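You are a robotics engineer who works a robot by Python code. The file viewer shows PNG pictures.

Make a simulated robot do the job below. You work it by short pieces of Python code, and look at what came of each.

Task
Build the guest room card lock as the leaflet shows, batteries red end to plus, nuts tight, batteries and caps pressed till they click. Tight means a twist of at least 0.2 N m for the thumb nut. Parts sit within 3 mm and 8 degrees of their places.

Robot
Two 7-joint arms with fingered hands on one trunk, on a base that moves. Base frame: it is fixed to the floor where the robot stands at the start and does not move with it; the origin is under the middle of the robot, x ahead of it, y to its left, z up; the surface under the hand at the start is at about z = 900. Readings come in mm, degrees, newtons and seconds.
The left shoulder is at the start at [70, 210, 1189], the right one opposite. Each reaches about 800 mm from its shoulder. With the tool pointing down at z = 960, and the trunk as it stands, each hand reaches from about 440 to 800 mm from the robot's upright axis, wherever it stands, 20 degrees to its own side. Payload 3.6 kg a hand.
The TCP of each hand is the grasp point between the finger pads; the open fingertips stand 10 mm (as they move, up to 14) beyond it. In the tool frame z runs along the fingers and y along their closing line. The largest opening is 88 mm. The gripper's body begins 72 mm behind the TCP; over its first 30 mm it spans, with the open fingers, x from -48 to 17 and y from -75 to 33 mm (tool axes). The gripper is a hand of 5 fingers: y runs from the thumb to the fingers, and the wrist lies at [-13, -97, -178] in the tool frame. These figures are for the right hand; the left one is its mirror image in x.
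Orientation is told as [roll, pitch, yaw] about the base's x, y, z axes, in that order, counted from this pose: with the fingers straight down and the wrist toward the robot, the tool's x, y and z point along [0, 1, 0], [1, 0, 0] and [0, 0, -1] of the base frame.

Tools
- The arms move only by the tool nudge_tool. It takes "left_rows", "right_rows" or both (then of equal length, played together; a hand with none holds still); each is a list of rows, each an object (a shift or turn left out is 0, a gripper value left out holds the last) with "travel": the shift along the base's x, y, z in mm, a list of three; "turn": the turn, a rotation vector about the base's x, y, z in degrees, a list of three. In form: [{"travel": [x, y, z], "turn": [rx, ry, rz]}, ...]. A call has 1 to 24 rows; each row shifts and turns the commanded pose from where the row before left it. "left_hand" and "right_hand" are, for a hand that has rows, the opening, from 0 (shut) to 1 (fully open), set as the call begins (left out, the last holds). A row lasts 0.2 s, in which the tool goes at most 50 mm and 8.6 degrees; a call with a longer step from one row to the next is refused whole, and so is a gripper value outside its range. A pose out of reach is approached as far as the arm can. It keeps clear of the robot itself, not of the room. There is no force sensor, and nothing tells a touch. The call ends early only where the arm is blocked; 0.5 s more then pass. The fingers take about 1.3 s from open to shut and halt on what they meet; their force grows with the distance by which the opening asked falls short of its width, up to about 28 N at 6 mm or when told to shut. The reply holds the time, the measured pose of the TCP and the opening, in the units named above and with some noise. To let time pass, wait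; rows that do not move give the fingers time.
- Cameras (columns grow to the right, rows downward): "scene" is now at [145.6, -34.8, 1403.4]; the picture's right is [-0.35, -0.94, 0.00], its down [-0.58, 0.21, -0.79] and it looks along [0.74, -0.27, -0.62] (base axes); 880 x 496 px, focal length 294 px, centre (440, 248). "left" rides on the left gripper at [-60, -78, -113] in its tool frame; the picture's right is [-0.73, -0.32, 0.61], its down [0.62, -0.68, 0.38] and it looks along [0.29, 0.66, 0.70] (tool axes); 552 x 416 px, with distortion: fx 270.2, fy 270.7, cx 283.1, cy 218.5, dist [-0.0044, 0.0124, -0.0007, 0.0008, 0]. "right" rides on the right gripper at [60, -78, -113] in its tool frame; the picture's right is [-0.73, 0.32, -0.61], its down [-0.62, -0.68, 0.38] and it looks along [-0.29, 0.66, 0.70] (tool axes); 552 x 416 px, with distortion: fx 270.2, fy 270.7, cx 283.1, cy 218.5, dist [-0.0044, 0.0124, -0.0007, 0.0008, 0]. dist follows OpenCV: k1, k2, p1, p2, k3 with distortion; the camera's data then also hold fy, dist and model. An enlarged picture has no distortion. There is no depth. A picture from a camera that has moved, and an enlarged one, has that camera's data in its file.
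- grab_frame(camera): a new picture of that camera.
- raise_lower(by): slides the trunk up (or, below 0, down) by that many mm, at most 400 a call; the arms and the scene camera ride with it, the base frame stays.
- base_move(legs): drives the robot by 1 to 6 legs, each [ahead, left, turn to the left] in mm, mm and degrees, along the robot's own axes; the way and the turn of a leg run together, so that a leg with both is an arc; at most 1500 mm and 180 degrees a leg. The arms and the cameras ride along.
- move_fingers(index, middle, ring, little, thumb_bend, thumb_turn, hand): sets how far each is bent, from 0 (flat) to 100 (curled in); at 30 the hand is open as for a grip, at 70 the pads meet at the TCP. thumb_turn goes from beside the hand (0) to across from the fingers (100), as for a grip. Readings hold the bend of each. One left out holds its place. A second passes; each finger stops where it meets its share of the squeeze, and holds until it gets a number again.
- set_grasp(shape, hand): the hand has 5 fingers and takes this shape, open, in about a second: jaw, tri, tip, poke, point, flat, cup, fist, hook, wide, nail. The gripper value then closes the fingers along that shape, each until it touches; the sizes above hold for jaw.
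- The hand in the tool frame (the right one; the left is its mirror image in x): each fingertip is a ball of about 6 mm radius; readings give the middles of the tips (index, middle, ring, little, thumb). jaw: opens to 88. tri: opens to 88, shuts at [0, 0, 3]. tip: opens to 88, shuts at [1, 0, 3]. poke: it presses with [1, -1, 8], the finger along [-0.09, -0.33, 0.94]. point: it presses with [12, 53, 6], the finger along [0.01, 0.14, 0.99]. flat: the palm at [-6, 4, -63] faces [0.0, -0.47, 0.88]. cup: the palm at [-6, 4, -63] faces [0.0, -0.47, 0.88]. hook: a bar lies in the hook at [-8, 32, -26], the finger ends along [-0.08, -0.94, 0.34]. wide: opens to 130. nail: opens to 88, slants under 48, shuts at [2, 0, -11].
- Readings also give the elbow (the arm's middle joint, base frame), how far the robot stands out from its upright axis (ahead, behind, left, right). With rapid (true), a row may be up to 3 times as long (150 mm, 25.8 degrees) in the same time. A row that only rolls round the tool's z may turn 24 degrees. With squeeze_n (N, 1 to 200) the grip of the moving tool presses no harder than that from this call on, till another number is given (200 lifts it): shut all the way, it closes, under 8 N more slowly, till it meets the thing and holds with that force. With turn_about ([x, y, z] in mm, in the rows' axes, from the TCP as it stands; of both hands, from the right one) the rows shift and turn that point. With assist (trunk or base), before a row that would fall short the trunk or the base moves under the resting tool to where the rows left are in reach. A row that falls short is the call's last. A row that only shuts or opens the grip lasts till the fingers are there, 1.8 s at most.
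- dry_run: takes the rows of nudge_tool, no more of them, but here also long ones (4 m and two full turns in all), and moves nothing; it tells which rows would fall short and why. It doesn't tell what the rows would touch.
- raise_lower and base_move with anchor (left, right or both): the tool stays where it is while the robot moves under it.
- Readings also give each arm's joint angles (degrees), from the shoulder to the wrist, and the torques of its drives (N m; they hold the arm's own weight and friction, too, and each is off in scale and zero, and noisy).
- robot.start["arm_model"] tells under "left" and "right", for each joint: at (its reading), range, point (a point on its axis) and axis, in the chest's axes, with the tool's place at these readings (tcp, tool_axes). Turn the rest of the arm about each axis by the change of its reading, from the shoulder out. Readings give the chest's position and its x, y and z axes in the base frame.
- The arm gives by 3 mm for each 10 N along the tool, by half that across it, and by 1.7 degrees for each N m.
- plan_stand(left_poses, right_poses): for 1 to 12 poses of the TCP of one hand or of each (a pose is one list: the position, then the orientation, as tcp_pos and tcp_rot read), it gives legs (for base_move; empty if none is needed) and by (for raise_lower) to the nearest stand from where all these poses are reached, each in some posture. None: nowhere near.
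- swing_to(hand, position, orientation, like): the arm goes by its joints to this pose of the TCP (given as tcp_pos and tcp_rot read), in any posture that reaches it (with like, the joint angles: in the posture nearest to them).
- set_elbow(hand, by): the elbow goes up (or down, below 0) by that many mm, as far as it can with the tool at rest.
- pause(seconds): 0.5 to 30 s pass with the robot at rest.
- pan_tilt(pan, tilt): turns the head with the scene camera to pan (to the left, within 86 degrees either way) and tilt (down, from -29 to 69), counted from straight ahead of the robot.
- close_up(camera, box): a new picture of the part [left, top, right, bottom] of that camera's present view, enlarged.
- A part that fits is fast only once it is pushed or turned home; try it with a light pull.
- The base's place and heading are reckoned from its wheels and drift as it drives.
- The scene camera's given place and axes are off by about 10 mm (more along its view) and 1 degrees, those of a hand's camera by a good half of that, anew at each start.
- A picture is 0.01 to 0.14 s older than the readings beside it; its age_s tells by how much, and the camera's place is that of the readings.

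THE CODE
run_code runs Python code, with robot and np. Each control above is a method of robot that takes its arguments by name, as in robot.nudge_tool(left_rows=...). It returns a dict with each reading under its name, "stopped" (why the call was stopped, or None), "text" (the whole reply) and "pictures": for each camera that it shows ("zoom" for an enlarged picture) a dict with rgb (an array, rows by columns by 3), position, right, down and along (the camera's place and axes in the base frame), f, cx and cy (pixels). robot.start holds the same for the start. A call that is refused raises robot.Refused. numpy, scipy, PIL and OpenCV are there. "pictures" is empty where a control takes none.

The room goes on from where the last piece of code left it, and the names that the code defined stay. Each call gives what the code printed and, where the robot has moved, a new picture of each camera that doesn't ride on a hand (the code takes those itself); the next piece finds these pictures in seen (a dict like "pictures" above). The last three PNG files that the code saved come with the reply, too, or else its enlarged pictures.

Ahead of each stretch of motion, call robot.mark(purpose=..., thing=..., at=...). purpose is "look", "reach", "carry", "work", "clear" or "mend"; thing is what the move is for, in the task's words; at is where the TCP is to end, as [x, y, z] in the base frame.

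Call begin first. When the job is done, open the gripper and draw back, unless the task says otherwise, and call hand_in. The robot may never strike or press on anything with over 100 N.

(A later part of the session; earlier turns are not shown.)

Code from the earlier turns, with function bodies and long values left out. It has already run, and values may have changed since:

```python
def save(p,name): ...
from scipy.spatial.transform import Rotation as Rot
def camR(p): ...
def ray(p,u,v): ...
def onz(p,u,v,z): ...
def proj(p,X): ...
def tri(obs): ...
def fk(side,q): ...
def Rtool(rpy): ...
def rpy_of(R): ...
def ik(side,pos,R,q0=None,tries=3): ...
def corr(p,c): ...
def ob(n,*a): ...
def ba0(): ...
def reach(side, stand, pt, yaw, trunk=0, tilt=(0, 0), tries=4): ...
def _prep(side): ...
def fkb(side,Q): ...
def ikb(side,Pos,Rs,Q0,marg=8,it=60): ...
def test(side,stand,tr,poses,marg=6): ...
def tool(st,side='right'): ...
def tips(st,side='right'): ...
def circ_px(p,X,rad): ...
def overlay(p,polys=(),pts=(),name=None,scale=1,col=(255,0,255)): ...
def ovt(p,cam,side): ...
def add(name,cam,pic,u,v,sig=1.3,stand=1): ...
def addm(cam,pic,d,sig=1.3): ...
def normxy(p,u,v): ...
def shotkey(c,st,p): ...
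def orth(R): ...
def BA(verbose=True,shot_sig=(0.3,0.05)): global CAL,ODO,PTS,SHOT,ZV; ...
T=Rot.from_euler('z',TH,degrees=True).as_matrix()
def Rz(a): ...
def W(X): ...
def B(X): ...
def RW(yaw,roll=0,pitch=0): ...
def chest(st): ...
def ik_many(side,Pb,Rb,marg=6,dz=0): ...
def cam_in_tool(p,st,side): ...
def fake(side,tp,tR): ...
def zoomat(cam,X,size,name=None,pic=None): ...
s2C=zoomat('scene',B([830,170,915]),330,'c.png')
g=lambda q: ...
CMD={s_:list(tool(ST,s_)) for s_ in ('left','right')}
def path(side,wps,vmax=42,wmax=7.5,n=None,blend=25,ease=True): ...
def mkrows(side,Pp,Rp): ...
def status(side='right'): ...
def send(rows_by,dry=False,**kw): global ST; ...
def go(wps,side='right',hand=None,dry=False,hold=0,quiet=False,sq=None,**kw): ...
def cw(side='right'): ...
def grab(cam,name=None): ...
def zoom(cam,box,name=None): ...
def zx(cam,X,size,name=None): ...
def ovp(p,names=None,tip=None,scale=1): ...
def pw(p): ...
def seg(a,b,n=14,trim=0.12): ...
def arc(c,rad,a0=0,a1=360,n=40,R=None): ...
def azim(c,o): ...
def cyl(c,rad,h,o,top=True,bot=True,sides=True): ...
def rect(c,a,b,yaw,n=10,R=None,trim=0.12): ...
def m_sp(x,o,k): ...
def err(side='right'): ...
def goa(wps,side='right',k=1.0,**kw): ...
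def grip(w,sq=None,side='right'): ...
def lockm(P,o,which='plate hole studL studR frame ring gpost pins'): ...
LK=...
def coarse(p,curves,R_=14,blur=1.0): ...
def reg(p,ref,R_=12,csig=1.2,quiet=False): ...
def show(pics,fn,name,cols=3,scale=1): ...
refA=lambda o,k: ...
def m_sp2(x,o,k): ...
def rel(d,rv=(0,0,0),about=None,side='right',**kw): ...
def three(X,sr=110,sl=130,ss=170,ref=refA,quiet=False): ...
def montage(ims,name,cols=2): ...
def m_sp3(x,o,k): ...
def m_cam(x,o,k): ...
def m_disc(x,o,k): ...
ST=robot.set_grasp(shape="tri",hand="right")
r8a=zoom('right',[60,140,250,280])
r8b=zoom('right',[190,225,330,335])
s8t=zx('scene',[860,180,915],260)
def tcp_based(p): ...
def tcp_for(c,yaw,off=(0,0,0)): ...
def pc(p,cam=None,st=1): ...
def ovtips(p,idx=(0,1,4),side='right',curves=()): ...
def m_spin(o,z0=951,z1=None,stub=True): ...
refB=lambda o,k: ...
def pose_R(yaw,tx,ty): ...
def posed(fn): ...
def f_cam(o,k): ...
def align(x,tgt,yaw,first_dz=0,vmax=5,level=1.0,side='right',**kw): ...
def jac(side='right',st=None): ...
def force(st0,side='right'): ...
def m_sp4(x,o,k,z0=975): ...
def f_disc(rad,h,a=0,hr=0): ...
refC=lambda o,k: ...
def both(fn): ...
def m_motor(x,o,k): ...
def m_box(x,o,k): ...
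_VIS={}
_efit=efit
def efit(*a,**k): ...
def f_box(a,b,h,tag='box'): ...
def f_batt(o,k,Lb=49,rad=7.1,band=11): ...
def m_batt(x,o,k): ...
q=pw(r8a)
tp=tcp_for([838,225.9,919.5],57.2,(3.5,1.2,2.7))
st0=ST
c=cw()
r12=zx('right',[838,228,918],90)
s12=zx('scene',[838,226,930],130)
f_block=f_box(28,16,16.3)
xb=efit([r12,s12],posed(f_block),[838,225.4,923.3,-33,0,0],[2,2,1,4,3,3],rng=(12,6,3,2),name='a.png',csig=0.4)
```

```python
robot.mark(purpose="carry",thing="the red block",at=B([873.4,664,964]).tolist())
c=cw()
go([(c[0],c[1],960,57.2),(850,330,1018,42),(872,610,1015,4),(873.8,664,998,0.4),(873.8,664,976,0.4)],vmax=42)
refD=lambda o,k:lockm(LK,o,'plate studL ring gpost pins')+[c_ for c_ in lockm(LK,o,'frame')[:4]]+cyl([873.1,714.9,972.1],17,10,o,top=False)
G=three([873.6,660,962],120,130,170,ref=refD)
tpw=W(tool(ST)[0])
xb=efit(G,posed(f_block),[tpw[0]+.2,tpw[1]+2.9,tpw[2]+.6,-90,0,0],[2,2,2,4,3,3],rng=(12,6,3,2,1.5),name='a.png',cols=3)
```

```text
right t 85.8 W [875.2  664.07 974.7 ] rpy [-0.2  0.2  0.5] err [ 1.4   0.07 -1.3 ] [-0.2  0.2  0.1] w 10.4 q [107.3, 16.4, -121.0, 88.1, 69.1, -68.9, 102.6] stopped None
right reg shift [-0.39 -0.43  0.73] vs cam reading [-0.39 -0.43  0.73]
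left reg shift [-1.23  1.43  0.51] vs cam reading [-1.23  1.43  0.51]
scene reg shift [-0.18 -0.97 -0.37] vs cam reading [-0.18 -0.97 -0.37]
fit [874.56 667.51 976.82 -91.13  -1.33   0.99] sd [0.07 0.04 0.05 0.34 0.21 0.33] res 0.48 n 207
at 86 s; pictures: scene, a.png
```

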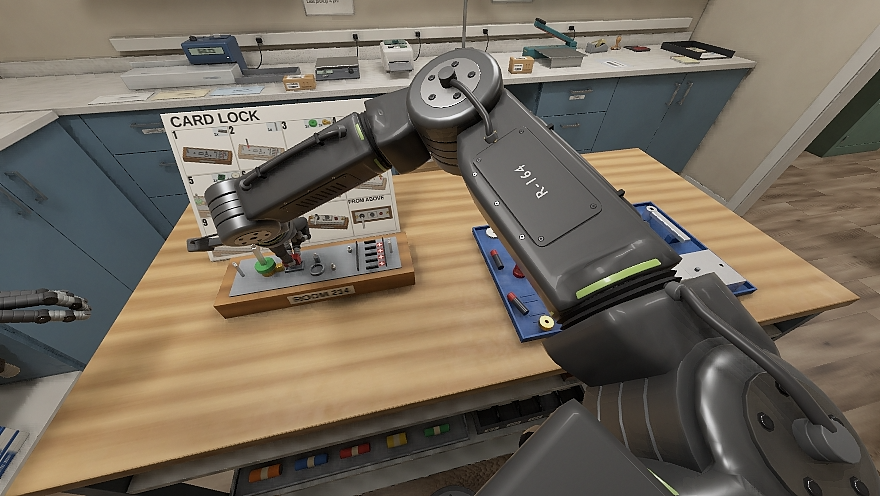

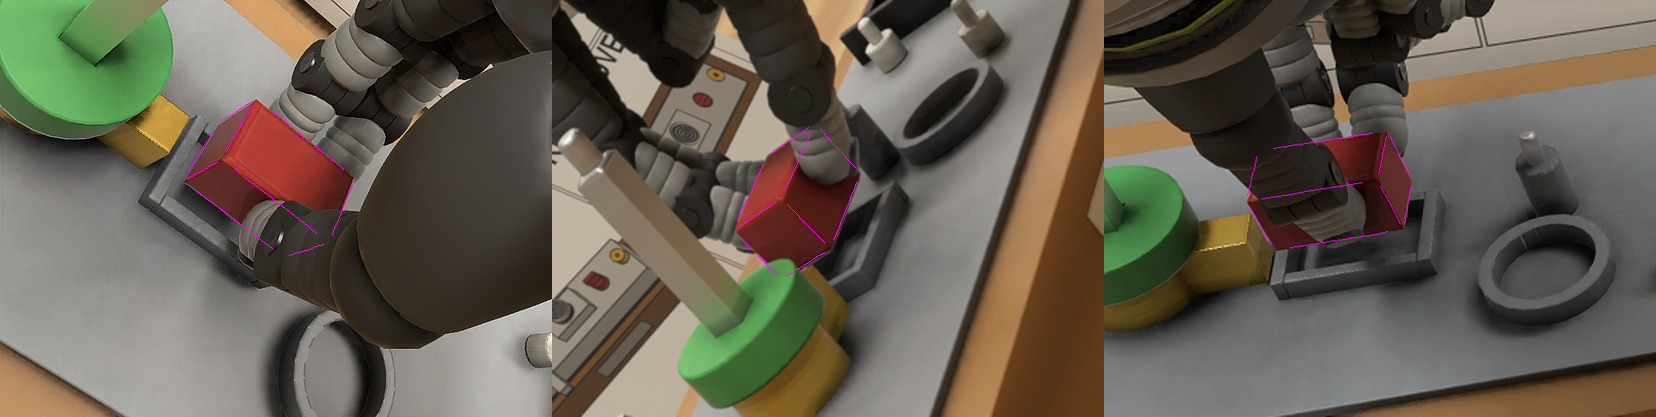

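```python
st0=ST
xe=align(xb,[873.75,667.15,968],-90.2,first_dz=-3,vmax=3,level=0.6); F=force(st0); print('F',F)
G=three([873.6,660,962],120,130,170,ref=refD,quiet=True)
xb=efit(G,posed(f_block),xe,[2,2,2,4,3,3],rng=(8,4,2,1.5),name='a.png',cols=3)
```

```text
right t 87.1 W [872.65 664.54 968.2 ] rpy [ 0.7 -0.5  1.5] err [-0.41  0.86  1.06] [-0.1   0.09  0.19] w 10.9 q [106.6, 17.0, -121.3, 89.4, 66.7, -67.7, 104.0] stopped None
F [-0.88 -0.61  8.48]
fit [873.18 667.36 969.61 -88.03   0.75   1.96] sd [0.06 0.04 0.06 0.24 0.22 0.35] res 0.39 n 181
at 87 s; pictures: scene, a.png
```

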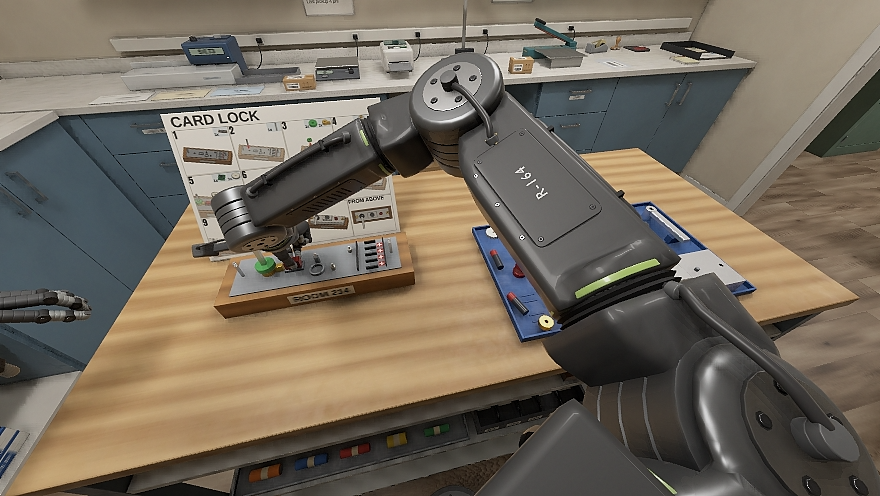

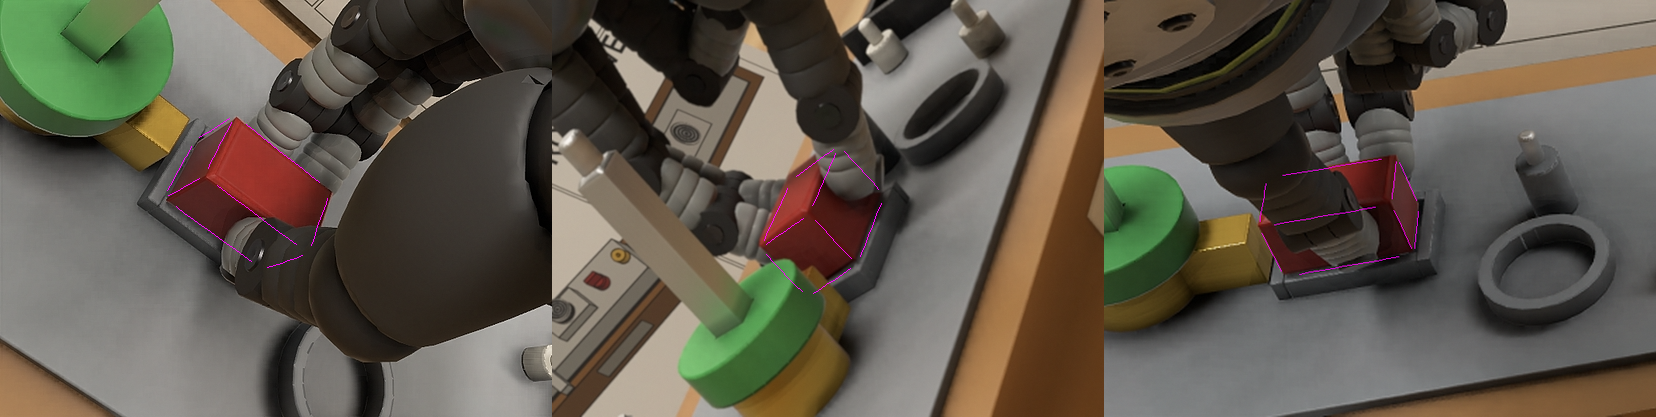

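```python
c=cw(); Rn=T@Rz(-1.5)@T.T@CMD['right'][1]
go([(c[0]+0.3,c[1]-0.2,c[2]+2.3,Rn),(c[0]+0.9,c[1]-0.5,c[2]+2.3),(c[0]+0.9,c[1]-0.5,c[2]-0.5)],vmax=2,wmax=2); F=force(st0); print('F',F)
G=three([873.6,660,962],120,130,170,ref=refD,quiet=True)
xb=efit(G,posed(f_block),[873.8,667,967.8,-89.5,0,1],[2,2,2,4,3,3],rng=(8,4,2,1.5),name='a.png',cols=3)
```

```text
right t 88.2 W [874.5  662.28 965.2 ] rpy [ 0.7 -0.5 -0.1] err [ 0.53 -0.9  -1.44] [-0.1   0.09  0.09] w 10.9 q [106.3, 16.6, -121.2, 88.9, 66.8, -68.7, 105.3] stopped None
F [-0.73  0.56  1.85]
fit [874.21 666.63 968.19 -89.31   1.76   1.05] sd [0.07 0.04 0.05 0.3  0.2  0.33] res 0.41 n 183
at 88 s; pictures: scene, a.png
```

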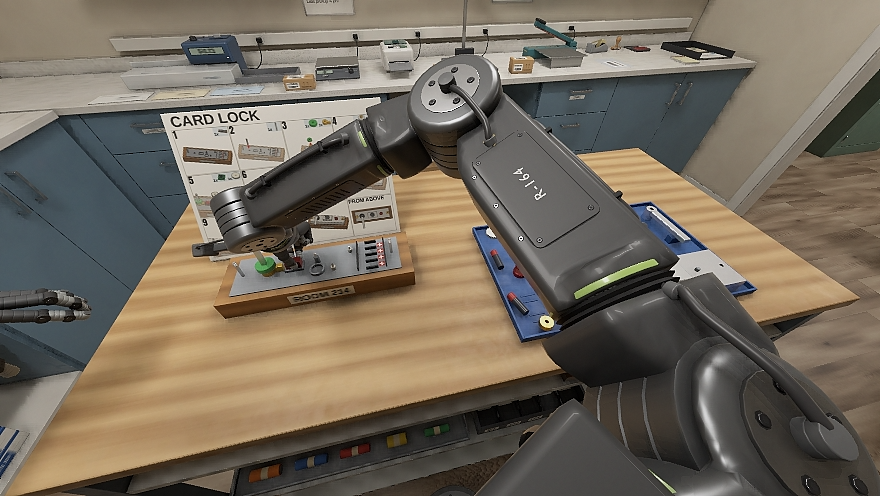

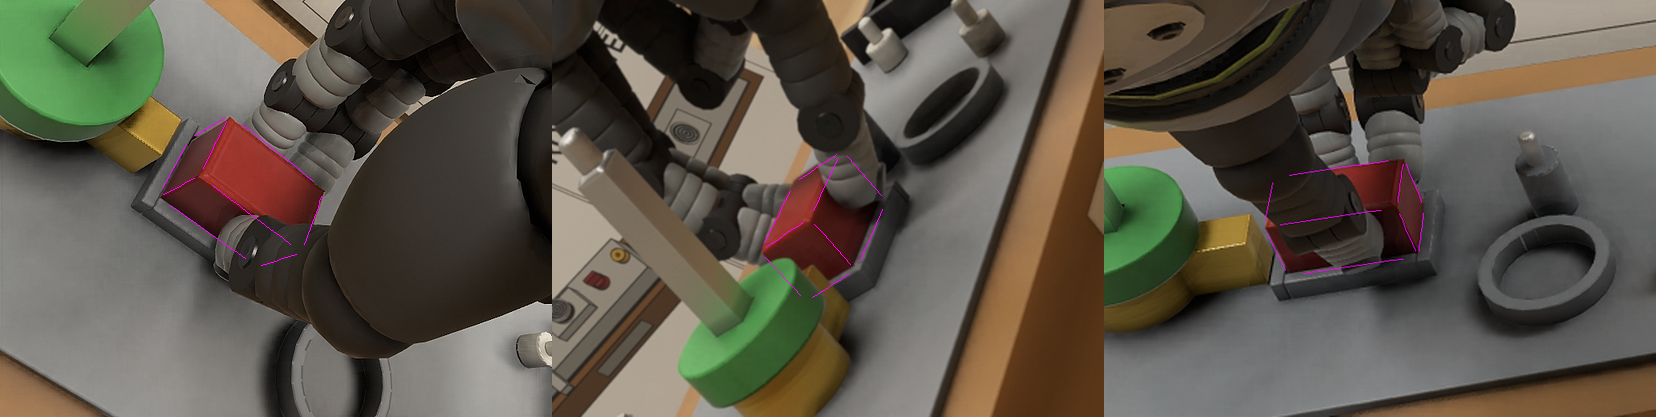

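```python
st0=ST; c=cw()
go([(c[0]-0.2,c[1]+0.2,c[2]-3.8)],vmax=2.5); print('F',force(st0))
robot.mark(purpose="clear",thing="the red block",at=B([873,664,1000]).tolist())
c=cw()
go([(c[0],c[1],c[2]+0.7)],hand=0.3,hold=2,quiet=True)
tp=tcp_for([851.5,-104.4,917.8],-75,(-0.5,0.5,2.7)); print(tp)
robot.mark(purpose="reach",thing="the motor",at=B(tp).tolist())
go([(c[0],c[1],1000),(872,560,1020,-5),(860,50,995,-60),(tp[0]+1,tp[1],955,-75)],vmax=45,hand=0.38)
r13=zx('right',[851.5,-104.4,918],90); s13=zx('scene',[851.5,-104.4,930],130)
xm=efit([r13],m_motor,[851.5,-104.4,921.7,10.7,14.7,3.9,7],[2,2,0,.3,1,.3,1],rng=(14,7,3,2))
l13=reg(zx('left',[873.6,690,965],130),refD); s14=reg(zx('scene',[873.6,690,965],170),refD)
xb=efit([l13,s14],posed(f_block),[873.6,667,964.3,-90,0,0],[2,2,2,4,3,3],rng=(8,4,2,1.5))
montage([ovtips(r13,curves=m_motor(xm,pw(r13)['position'],0)),ovtips(s13),overlay(s14)],'a.png',3)
```

```text
right t 89.0 W [874.53 662.5  963.1 ] rpy [ 0.7 -0.6 -0.1] err [ 0.77 -0.88  0.26] [-0.1  -0.01  0.09] w 10.7 q [105.8, 16.5, -121.3, 88.8, 66.4, -68.6, 105.6] stopped None
F [1.8  0.59 3.41]
[ 851.85 -103.79  920.5 ]
!! None clock: 94.5
left_tcp_pos: [985.9, 684.3, 1016.9]
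left_tcp_rot: [-0.2, -20.1, -75.0]
left_gripper_width: 87.6
left_shape: jaw
left_bend: [30.0, 30.0, 30.0, 30.0, 30.0, 97.0]
left_fingertips: [[-4.8, 48.7, 2.0], [8.8, 50.2, 3.0], [23.3, 50.2, -0.2], [35.3, 47.7, -15.9], [-0.6, -50.2, 0.9]]
left_joint angles: [77.3, 47.4, -73.4, 59.4, 134.2, -75.5, -78.1]
left_joint torques: [13.38, 0.22, 3.44, 2.02, 0.64, 0.16, 0.21]
left_elbow: [663.3, 824.4, 1149.1]
right_tcp_pos: [924.3, 58.7, 1005.3]
right_tcp_rot: [-0.2, 0.0, -46.7]
right_gripper_width: 31.9
right_shape: tri
right_bend: [55.0, 55.0, 95.0, 96.0, 56.0, 100.0]
right_fingertips: [[7.3, 22.6, 4.1], [-6.2, 22.6, 2.6], [-20.8, -5.1, -47.6], [-31.0, -6.6, -51.8], [0.0, -23.4, 1.7]]
right_joint angles: [137.1, 66.8, -146.3, 123.5, 61.3, -81.3, 109.5]
right_joint torques: [11.21, -8.4, 7.12, -0.43, -0.71, -0.3, 0.08]
right_elbow: [660.8, -85.8, 1274.9]
right hand out of reach, approached as far as the arm can: row 10 (row 10: joint 3, 6 at its end (1 is at the shoulder); short by 40.0 mm and 4.0 degrees)
right joints allow a turn about the tool's z of: [0.0, -160.0]
trunk travel left (down, up): [-726.0, 214.0]
robot x, y, heading: [424.2, 373.6, 7.0]
stands out: [649.0, 267.0, 486.0, 563.0]
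chest position: [424.3, 373.5, 1191.6]
chest axes: [[0.9925, 0.1221, -0.0029], [-0.1221, 0.9925, 0.0001], [0.0029, 0.0002, 1.0]]
head pan, tilt: [-36.0, 44.0]
right t 94.5 W [ 866.16  327.94 1005.3 ] rpy [ -0.2   0.  -29.6] err [ 13.31 431.73  50.3 ] [-0.13  0.16 45.41] w 31.9 q [137.1, 66.8, -146.3, 123.5, 61.3, -81.3, 109.5] stopped None
fit [ 853.4  -107.32  921.7    10.7    16.77   10.66    7.  ] sd [0.72 0.71 0.   0.3  0.42 0.46 1.  ] res 0.48 n 18 
left reg shift [-0.84  0.41  1.2 ] vs cam reading [-0.84  0.41  1.2 ]
scene reg shift [ 0.04 -0.92 -0.44] vs cam reading [ 0.04 -0.92 -0.44]
fit [873.57 666.64 965.4  -89.67  -1.11   0.68] sd [0.08 0.05 0.05 0.29 0.2  0.34] res 0.32 n 145
at 94 s; pictures: scene, a.png
```

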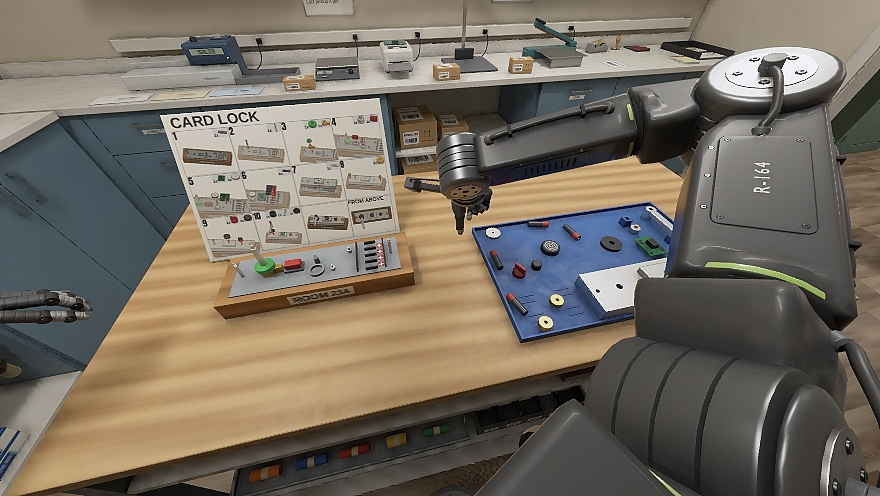

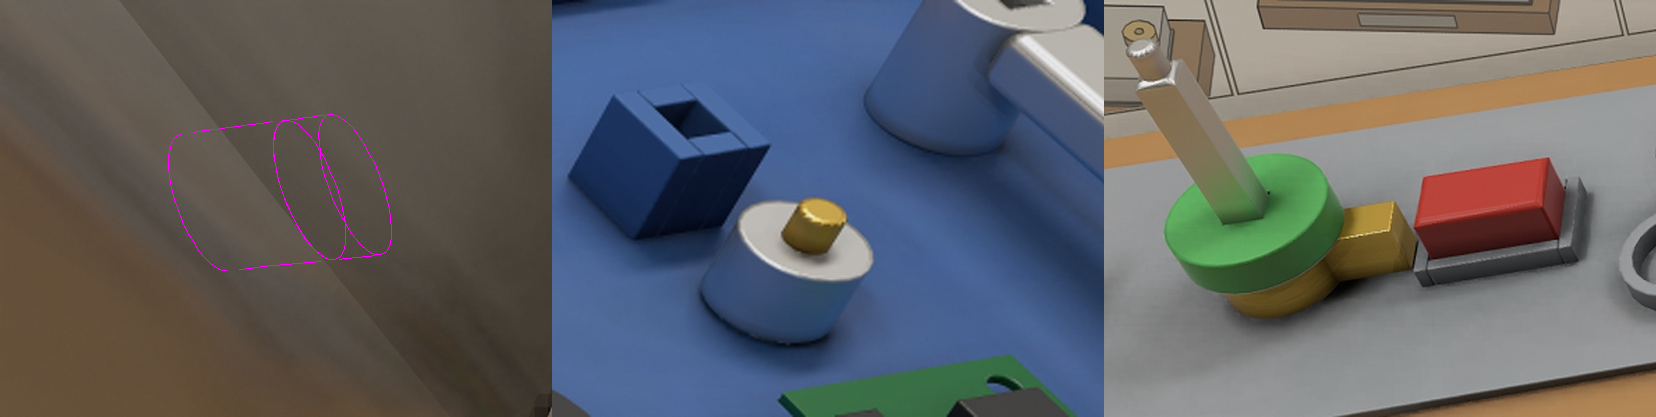

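```python
def resync(side='right'): CMD[side]=list(tool(ST,side))
resync()
_go=go
def go(wps,side='right',dry=False,check=True,**kw):
    pk={k:v for k,v in kw.items() if k in ('vmax','wmax','n','ease')}
    ww=[(B(w_[:3]),(None if len(w_)<4 else (w_[3] if isinstance(w_[3],np.ndarray) else RW(w_[3])))) for w_ in wps]
    Pp,Rp=path(side,ww,**pk)
    if len(Pp)>24: idx=np.unique(np.round(np.linspace(0,len(Pp)-1,24)).astype(int)); Pp,Rp=Pp[idx],Rp[idx]
    if dry or (check and (np.linalg.norm(Pp-CMD[side][0],axis=1).max()>40 or np.degrees(Rot.from_matrix(Rp[-1]@CMD[side][1].T).magnitude())>10)):
        t_=robot.dry_run(**{side+'_rows':mkrows(side,Pp,Rp)})['text']
        ok=t_.startswith('every row')
        if dry: print(len(Pp),'rows:',t_.split('\n')[0][:330]); return ok
        if not ok: raise RuntimeError('dry run: '+t_[:400])
    r_=_go(wps,side=side,**kw)
    if 'out of reach' in r_['text'] or r_['stopped']: resync(side); raise RuntimeError('move ended early')
    return r_
for wp in ([(864,200,1000,-22),(858,30,990,-42),(tp[0]+1,tp[1],955,-75)],[(864,200,1000,-12),(858,20,990,-25),(tp[0]+1,tp[1],955,-70)],[(864,150,1000,-5),(858,-40,990,-20),(tp[0]+1,tp[1],955,-70)]):
    go(wp,dry=True)
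```

```text
14 rows: right hand would fall short: row 1, 2, 3, 4, 5, 6, 7, 8, 9, 10, 11, 12, 13, 14 (row 1: joint 3, 6 at its end (1 is at the shoulder); short by 11.0 mm and 0.0 degrees; another posture of the arm reaches the last pose; with assist the robot looks for a place from which the rows are in reach)
15 rows: right hand would fall short: row 2, 3, 4, 5, 6 (row 2: joint 3, 6 at its end (1 is at the shoulder); short by 42.0 mm and 6.0 degrees; another posture of the arm reaches the last pose; with assist the robot looks for a place from which the rows are in reach)
17 rows: right hand would fall short: row 2, 3 (row 2: joint 3, 6 at its end (1 is at the shoulder); short by 42.0 mm and 6.0 degrees; another posture of the arm reaches the last pose; with assist the robot looks for a place from which the rows are in reach)
at 94 s; pictures: scene
```

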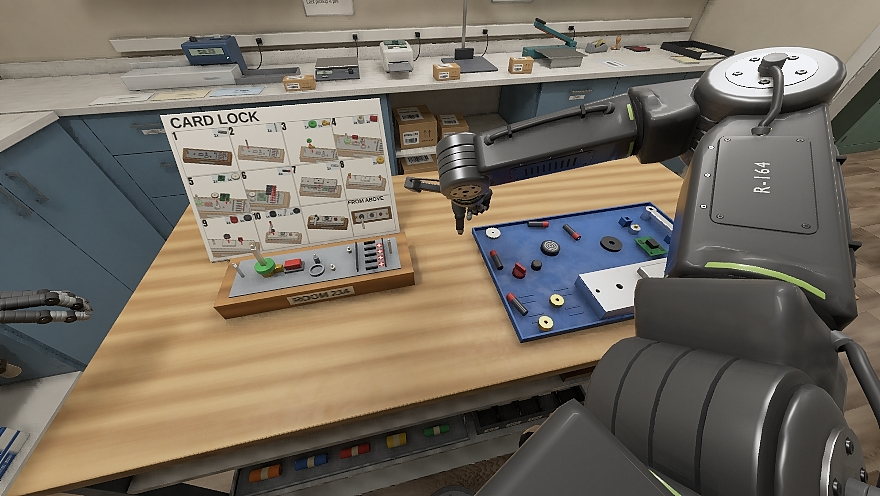

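```python
for wp in ([(864,260,1003,-5),(860,120,995,0),(856,-40,985,-30),(tp[0]+1,tp[1],955,-70)],
           [(866,290,1003,-5),(864,150,998,5),(858,0,990,-15),(tp[0]+1,tp[1],955,-70)],
           [(866,290,1003,0),(864,150,998,15),(858,-20,990,-15),(tp[0]+1,tp[1],955,-70)],
           [(890,260,1003,-15),(900,120,998,-15),(870,-20,990,-35),(tp[0]+1,tp[1],955,-70)]):
    go(wp,dry=True)
```

```text
18 rows: every row is in reach
20 rows: every row is in reach
21 rows: every row is in reach
15 rows: every row is in reach
at 94 s; pictures: scene
```

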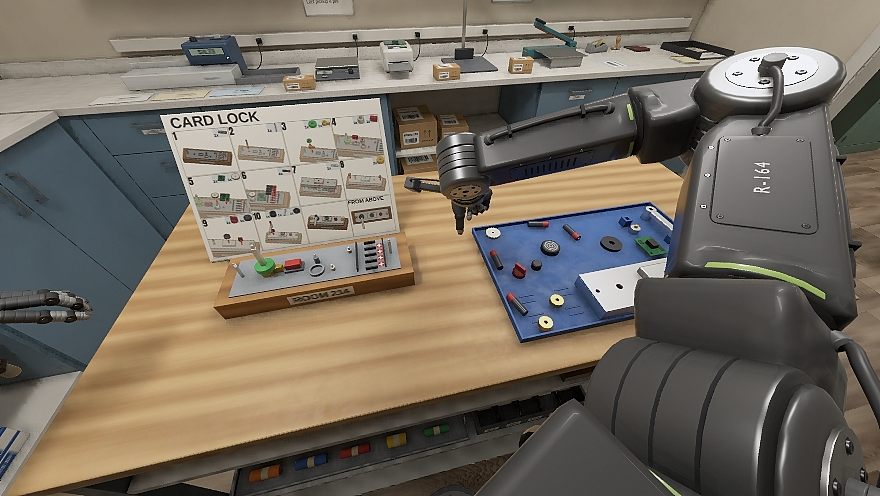

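```python
robot.mark(purpose="reach",thing="the motor",at=B(tp).tolist())
go([(890,260,1003,-15),(900,120,998,-15),(870,-20,990,-35),(tp[0]+1,tp[1],952,-72)])
r13=zx('right',[851.5,-104.4,918],90); s13=zx('scene',[851.5,-104.4,930],130)
xm=efit([r13],m_motor,[851.5,-104.4,921.7,10.7,14.7,3.9,7],[2,2,0,.3,1,.3,1],rng=(14,7,3,2))
montage([ovtips(r13,curves=m_motor(xm,pw(r13)['position'],0)),ovtips(s13)],'a.png',3)
```

```text
right t 98.9 W [ 854.86 -102.52  951.5 ] rpy [  0.2   0.4 -72.3] err [ 2.01  1.27 -0.5 ] [ 0.44 -0.07 -0.3 ] w 31.9 q [108.4, 105.3, -112.4, 78.5, 50.4, -74.1, 77.6] stopped None
fit [ 851.99 -104.48  921.7    10.79   14.85    3.79    6.99] sd [0.03 0.05 0.   0.04 0.17 0.03 0.13] res 0.33 n 139
at 99 s; pictures: scene, a.png
```

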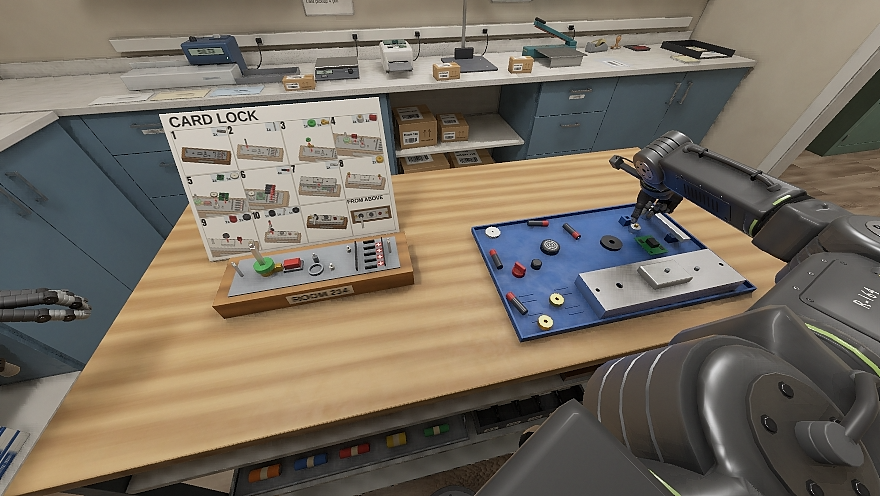

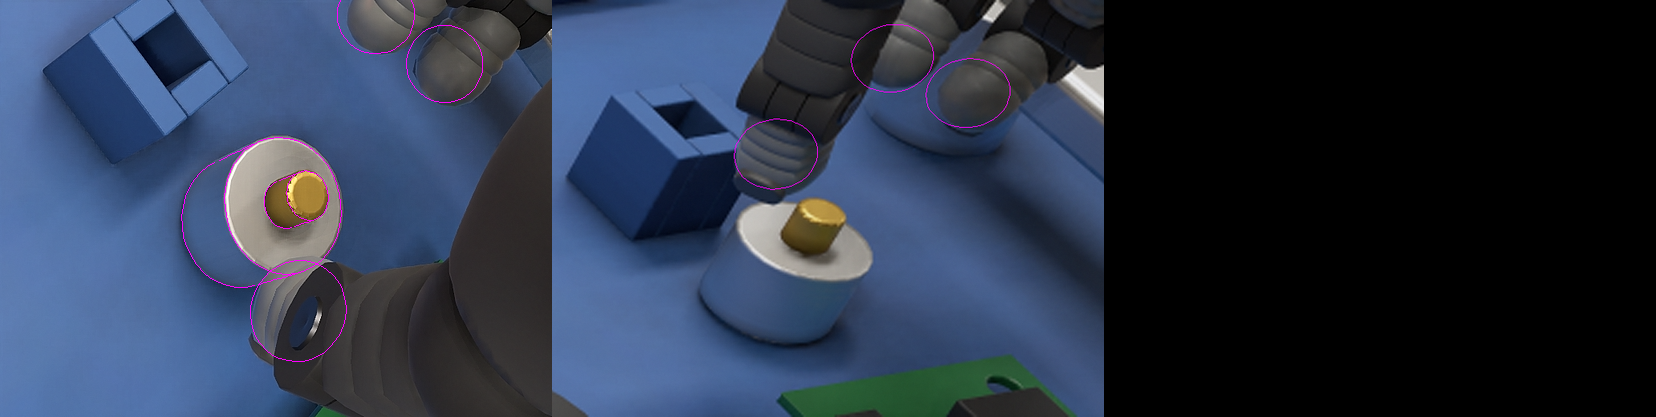

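```python
st0=ST
go([(851.3,-104.6,921.2)],vmax=9); print('F',force(st0),W(tips(ST)[[0,1,4]]))
go([tuple(cw())],hand=0,sq=11)
print(ST['right_fingertips'])
r13=zx('right',[851.5,-104.4,918],90); s13=zx('scene',[851.5,-104.4,930],130)
def f_motor(o,k): return cyl([0,0,0],10.85,15,o)+cyl([0,0,7],3.85,7,o)
xm=efit([r13],posed(f_motor),[852,-104.5,921.7,0,0,0],[2,2,0.3,0,3,3],rng=(14,7,3,2))
montage([ovtips(r13,curves=posed(f_motor)(xm,pw(r13)['position'],0)),ovtips(s13)],'a.png',2)
```

```text
right t 100.3 W [ 852.4  -103.38  922.  ] rpy [  0.2   0.5 -72.3] err [1.1  1.22 0.8 ] [ 0.54 -0.04 -0.3 ] w 31.9 q [106.5, 104.2, -117.4, 76.8, 51.7, -68.5, 81.2] stopped None
F [-1.8   1.18  3.41] [[ 866.23 -122.65  917.73]
 [ 853.37 -126.77  919.18]
 [ 845.29  -81.07  920.5 ]]
right t 102.0 W [ 852.34 -103.5   921.9 ] rpy [  0.1   0.5 -72.3] err [1.03 1.09 0.7 ] [ 0.51  0.06 -0.3 ] w 13.9 q [106.5, 104.2, -117.4, 76.8, 51.7, -68.4, 81.2] stopped None
[[7.8, 11.0, 4.3], [-7.0, 12.6, 3.8], [-20.7, -5.3, -51.0], [-30.8, -7.2, -55.8], [-0.1, -15.0, 1.7]]
fit [ 850.07 -104.94  921.88    0.      0.49   -0.45] sd [0.09 0.24 0.33 0.   0.33 0.28] res 0.4 n 139
at 102 s; pictures: scene, a.png
```

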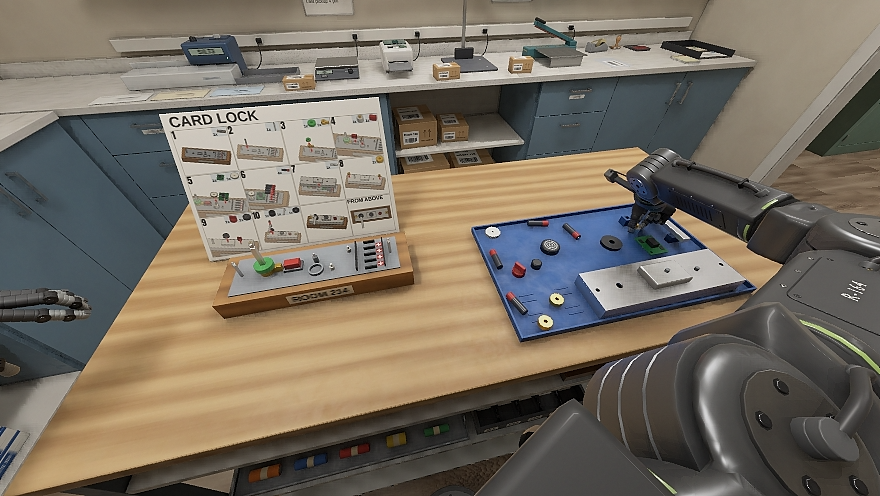

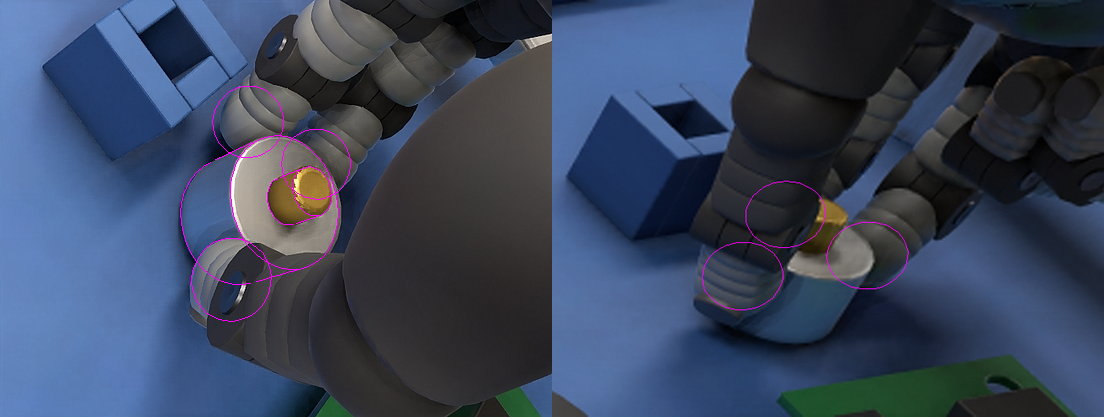

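```python
robot.mark(purpose="carry",thing="the motor",at=B([855.6,624,964]).tolist())
c=cw(); tp=tcp_for([855.6,624,975],70,(-2.4,0.6,0)); print(tp)
wp=[(c[0],c[1],955,-72),(872,-30,990,-35),(890,130,1010,0),(865,420,1020,45),(tp[0],tp[1]-30,1012,68),(tp[0],tp[1],995,70),(tp[0],tp[1],976,70)]
go(wp,vmax=46,wmax=8)
refE=lambda o,k:lockm(LK,o,'plate studL pins gpost')+lockm(LK,o,'ring')[:2]+cyl([873.1,714.9,972.1],17,10,o,top=False)
G=three([858,622,962],120,130,170,ref=refE)
tpw=W(tool(ST)[0])
xm=efit(G,posed(f_motor),[tpw[0]+855.6-tp[0],tpw[1]+624-tp[1],tpw[2]+.3,0,0,0],[2,2,2,0,3,3],rng=(12,6,3,2,1.5),name='a.png',cols=3)
```

```text
[853.14 624.26 975.  ]
right t 108.0 W [854.96 624.46 978.2 ] rpy [-0.1  0.2 69.8] err [1.82 0.21 2.2 ] [-0.22 -0.02 -0.2 ] w 13.1 q [97.9, 41.1, -106.4, 96.3, 87.4, -41.9, 11.9] stopped None
right reg shift [ 0.33  0.16 -0.  ] vs cam reading [ 0.33  0.16 -0.  ]
left reg shift [-0.08 -0.21  0.78] vs cam reading [-0.08 -0.21  0.78]
scene reg shift [ 0.35 -0.74 -0.77] vs cam reading [ 0.35 -0.74 -0.77]
fit [856.32 623.99 979.84   0.    -0.68   0.33] sd [0.04 0.02 0.04 0.   0.21 0.21] res 0.38 n 391
at 108 s; pictures: scene, a.png
```

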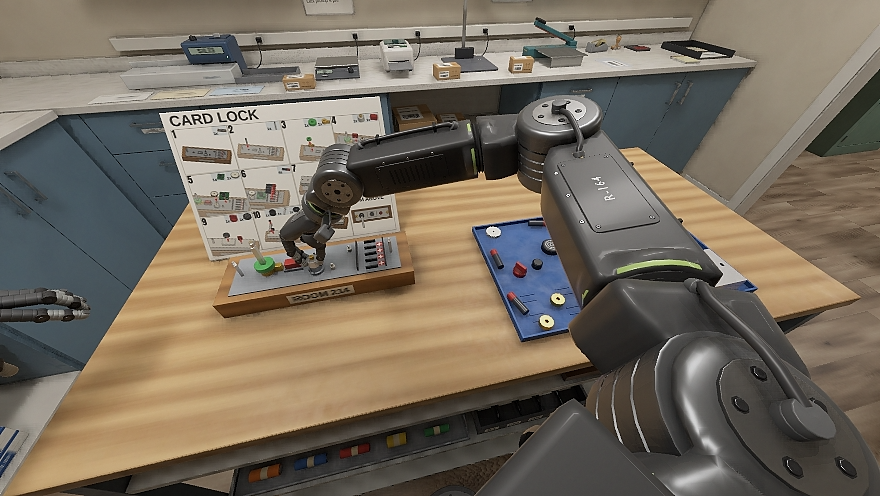

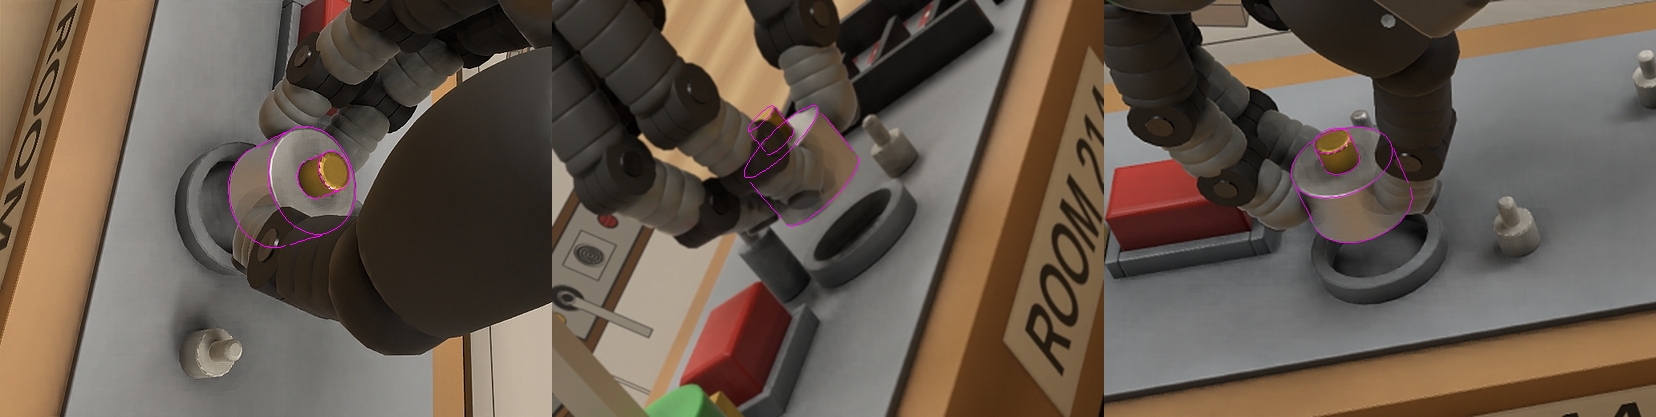

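```python
def bottom(x,h): return np.array(x[:3])-pose_R(*x[3:6])[:,2]*h
st0=ST; b=bottom(xm,15); c=cw()
go([(c[0]+855.7-b[0],c[1]+624-b[1],c[2]+956-b[2])],vmax=4)
G=three([858,622,962],120,130,170,ref=refE,quiet=True)
xm=efit(G,posed(f_motor),[855.7,624,971,0,0,0],[2,2,2,0,3,3],rng=(8,4,2,1.5)); b=bottom(xm,15); print(b,force(st0))
st0=ST; c=cw(); dx,dy=0.8*(855.65-b[0]),0.8*(624-b[1])
go([(c[0]+dx,c[1]+dy,c[2]-0.5),(c[0]+dx,c[1]+dy,c[2]+951.5-b[2])],vmax=2.5); F=force(st0); print('F',F)
G=three([858,622,962],120,130,170,ref=refE,quiet=True)
xm=efit(G,posed(f_motor),[855.7,624,966.5,0,0,0],[2,2,2,0,3,3],rng=(8,4,2,1.5),name='a.png',cols=3); print(bottom(xm,15))
```

```text
right t 109.2 W [854.93 624.56 967.9 ] rpy [-0.1  0.2 69.8] err [2.32 0.12 0.74] [-0.22 -0.02 -0.2 ] w 13.1 q [96.9, 41.0, -106.7, 96.4, 86.1, -41.0, 12.6] stopped None
fit [854.98 624.4  970.6    0.    -0.89   0.22] sd [0.04 0.03 0.04 0.   0.22 0.21] res 0.29 n 389 
[854.92 624.17 955.6 ] [-0.99 -2.75  3.16]
right t 110.0 W [854.33 624.79 964.9 ] rpy [-0.1  0.2 69.8] err [1.14 0.49 1.84] [-0.22 -0.02 -0.2 ] w 13.1 q [96.5, 41.0, -106.8, 96.3, 85.7, -40.7, 12.6] stopped None
F [ 0.55  0.63 -0.22]
fit [855.29 623.81 966.86   0.    -0.9    0.19] sd [0.04 0.03 0.04 0.   0.23 0.24] res 0.32 n 369 
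[855.24 623.58 951.86]
at 110 s; pictures: scene, a.png
```

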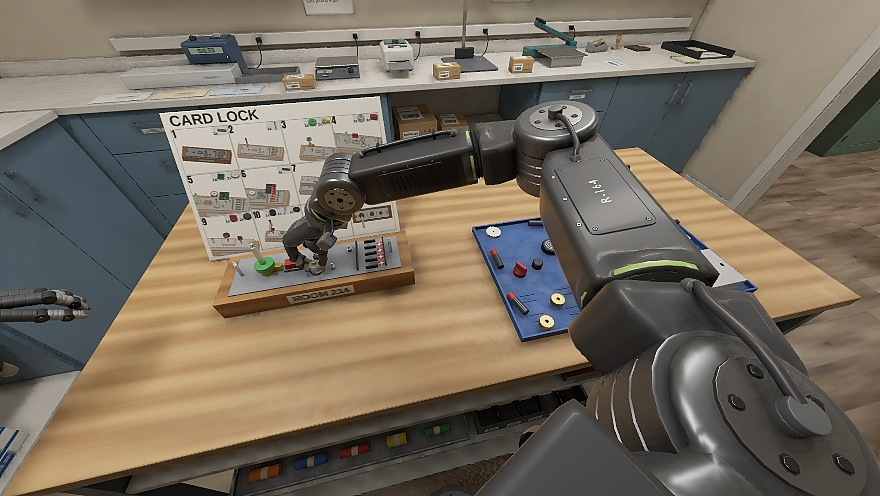

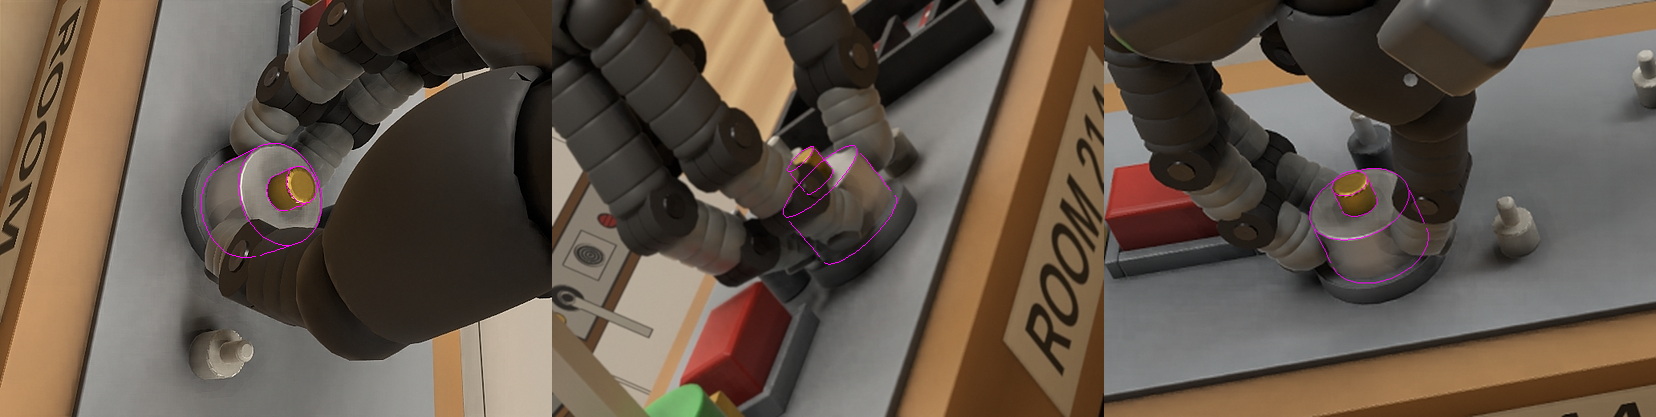

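```python
st0=ST; c=cw()
go([(c[0]+0.2,c[1]+0.2,c[2]-3.6)],vmax=2.5); print('F',force(st0))
robot.mark(purpose="clear",thing="the motor",at=B([853,624,1000]).tolist())
c=cw()
go([(c[0],c[1],c[2]+0.5)],hand=0.29,hold=2,quiet=True)
def m_gear(x,o,k):
    u,v,zt,rad,h,hr=x; c=np.array([u,v,zt]); return cyl(c,rad,h,o,sides=False)+[arc(c,hr)]
xg=efit([r8b,s8t],m_gear,[920.2,232,914.1,17,7.3,2.4],[1,1,0.5,1,1,.5],rng=(8,4,2),csig=0.5,name='a.png')
q=pw(r8b); print([onz(q,*uv,914.1).round(1) for uv in [(357,83),(430,180),(380,245),(302,150)]],[onz(q,*uv,918.4).round(1) for uv in [(482,68),(410,2),(468,140)]])
G=three([858,622,962],120,130,170,ref=refE,quiet=True)
xm=efit(G,posed(f_motor),[855.7,624,963.1,0,0,0],[2,2,2,0,3,3],rng=(8,4,2,1.5))
```

```text
right t 110.6 W [854.43 625.14 963.3 ] rpy [-0.1  0.2 69.8] err [1.05 0.63 3.84] [-0.22 -0.02 -0.2 ] w 13.2 q [96.2, 40.9, -106.8, 96.1, 85.7, -40.5, 12.5] stopped None
F [-1.04 -0.1   3.59]
fit [920.24 232.26 914.08  17.04   8.09   2.4 ] sd [0.62 0.64 0.45 0.09 0.21 0.04] res 0.28 n 189 [[0.2, 0.1, 0.1], [-0.2, -0.4, -0.0]]
[array([911.4, 247.9, 914.1]), array([937.4, 237.5, 914.1]), array([929.3, 216.4, 914.1]), array([904.2, 225.3, 914.1])] [array([940.9, 270.8, 918.4]), array([915.7, 273.8, 918.4]), array([941.9, 249.9, 918.4])]
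fit [855.72 623.32 964.04   0.    -0.41   0.64] sd [0.03 0.02 0.03 0.   0.19 0.21] res 0.27 n 423
at 113 s; pictures: scene, a.png
```

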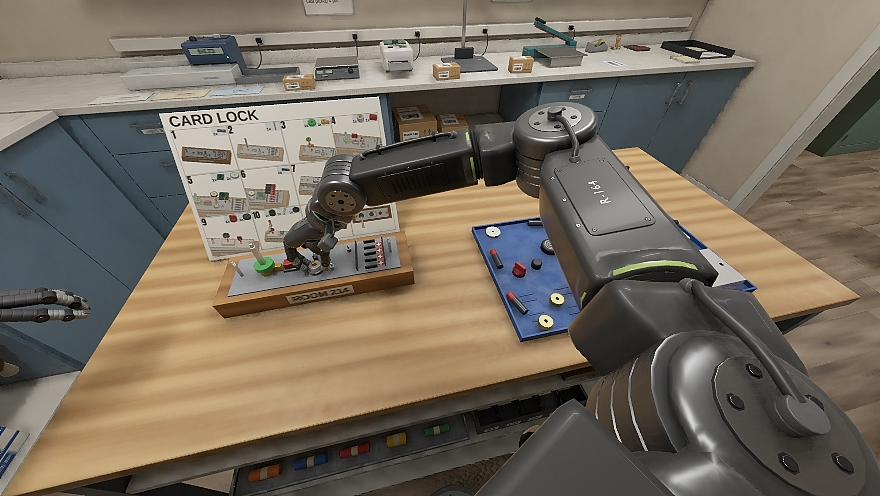

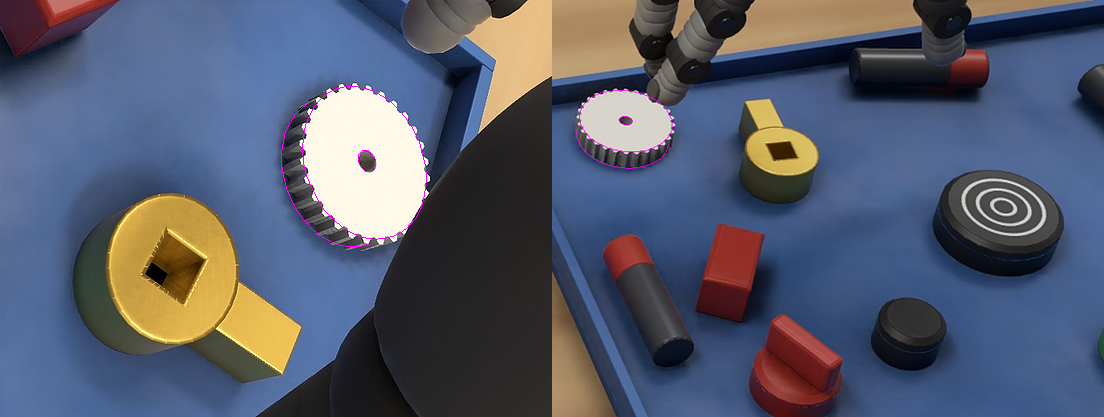

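```python
c=cw(); tp=tcp_for([920.2,232.2,913],88,(-0.7,0.8,2.7)); print(tp)
go([(c[0],c[1],998)],vmax=22,quiet=True)
robot.mark(purpose="reach",thing="the gear",at=B(tp).tolist())
go([(865,540,1015,73),(900,340,1005,83),(tp[0]+0.5,tp[1]-0.5,945,88)],vmax=45,hand=0.49)
r13=zx('right',[920,236,912],90); s13=zx('scene',[920,232,925],130)
xg=efit([r13],m_gear,[920.2,232.2,914.1,17,8,2.4],[2,2,0,0.3,0.5,.2],rng=(12,6,3,2))
G=[reg(zx('left',[862,640,960],110),refE),reg(zx('scene',[862,640,960],150),refE)]
xm=efit(G,posed(f_motor),[855.7,624,963.5,0,0,0],[2,2,2,0,3,3],rng=(8,4,2,1.5))
montage([ovtips(r13,curves=m_gear(xg,pw(r13)['position'],0)),overlay(G[0]),overlay(G[1])],'a.png',3)
```

```text
[919.47 231.42 915.7 ]
right t 117.1 W [919.49 231.14 946.9 ] rpy [ 0.   0.2 87.9] err [-0.49  0.22  1.9 ] [-0.2   0.01 -0.1 ] w 42.0 q [83.8, 78.6, -95.0, 70.3, 129.8, -70.7, -82.4] stopped None
fit [919.1  232.12 914.1   16.63   8.08   2.45] sd [0.03 0.04 0.   0.05 0.23 0.03] res 0.25 n 91 
left reg shift [-1.49  1.    0.94] vs cam reading [-1.49  1.    0.94]
scene reg shift [ 0.75 -0.64 -1.21] vs cam reading [ 0.75 -0.64 -1.21]
fit [855.83 623.35 963.96   0.    -0.43   0.45] sd [0.03 0.03 0.03 0.   0.23 0.21] res 0.26 n 296
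at 117 s; pictures: scene, a.png
```

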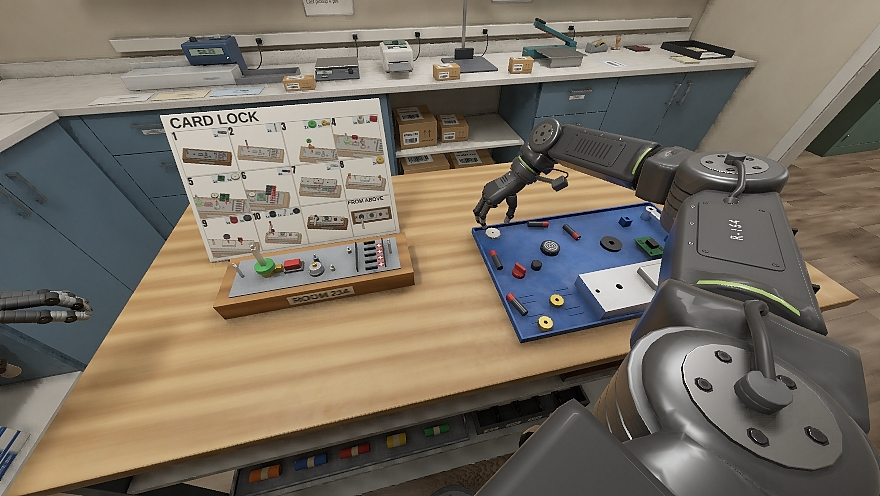

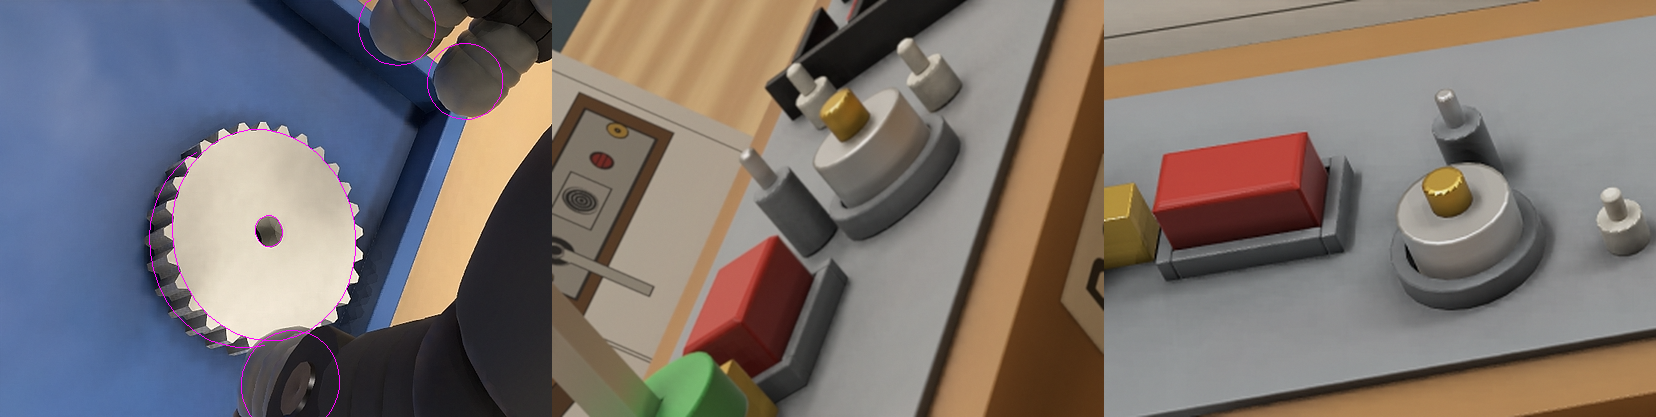

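```python
st0=ST; c=cw()
go([(c[0]-0.6,c[1]+0.2,920)],vmax=9,quiet=True); st1_=ST; print(W(tool(ST)[0]),force(st0))
c=cw()
go([(c[0],c[1],914.2)],vmax=3); print('F',force(st1_),W(tips(ST)[[0,1,4]]))
r13=zx('right',[920,236,912],90); s13=zx('scene',[920,232,920],130)
xg=efit([r13],m_gear,xg,[2,2,0,0,0,0],rng=(12,6,3,2))
montage([ovtips(r13,curves=m_gear(xg,pw(r13)['position'],0)),ovtips(s13)],'a.png',2)
```

```text
[920.   231.51 922.6 ] [-0.19 -1.17 -0.22]
right t 119.1 W [920.29 231.6  916.2 ] rpy [ 0.   0.2 87.9] err [0.91 0.47 2.  ] [-0.2   0.01 -0.1 ] w 42.0 q [83.6, 77.3, -100.6, 68.9, 133.4, -66.7, -86.3] stopped None
F [0.76 1.27 0.4 ] [[913.68 258.84 911.91]
 [927.96 258.02 912.61]
 [919.27 203.71 913.2 ]]
fit [920.36 231.67 914.1   16.63   8.08   2.45] sd [0.04 0.04 0.   0.   0.   0.  ] res 0.31 n 85
at 119 s; pictures: scene, a.png
```

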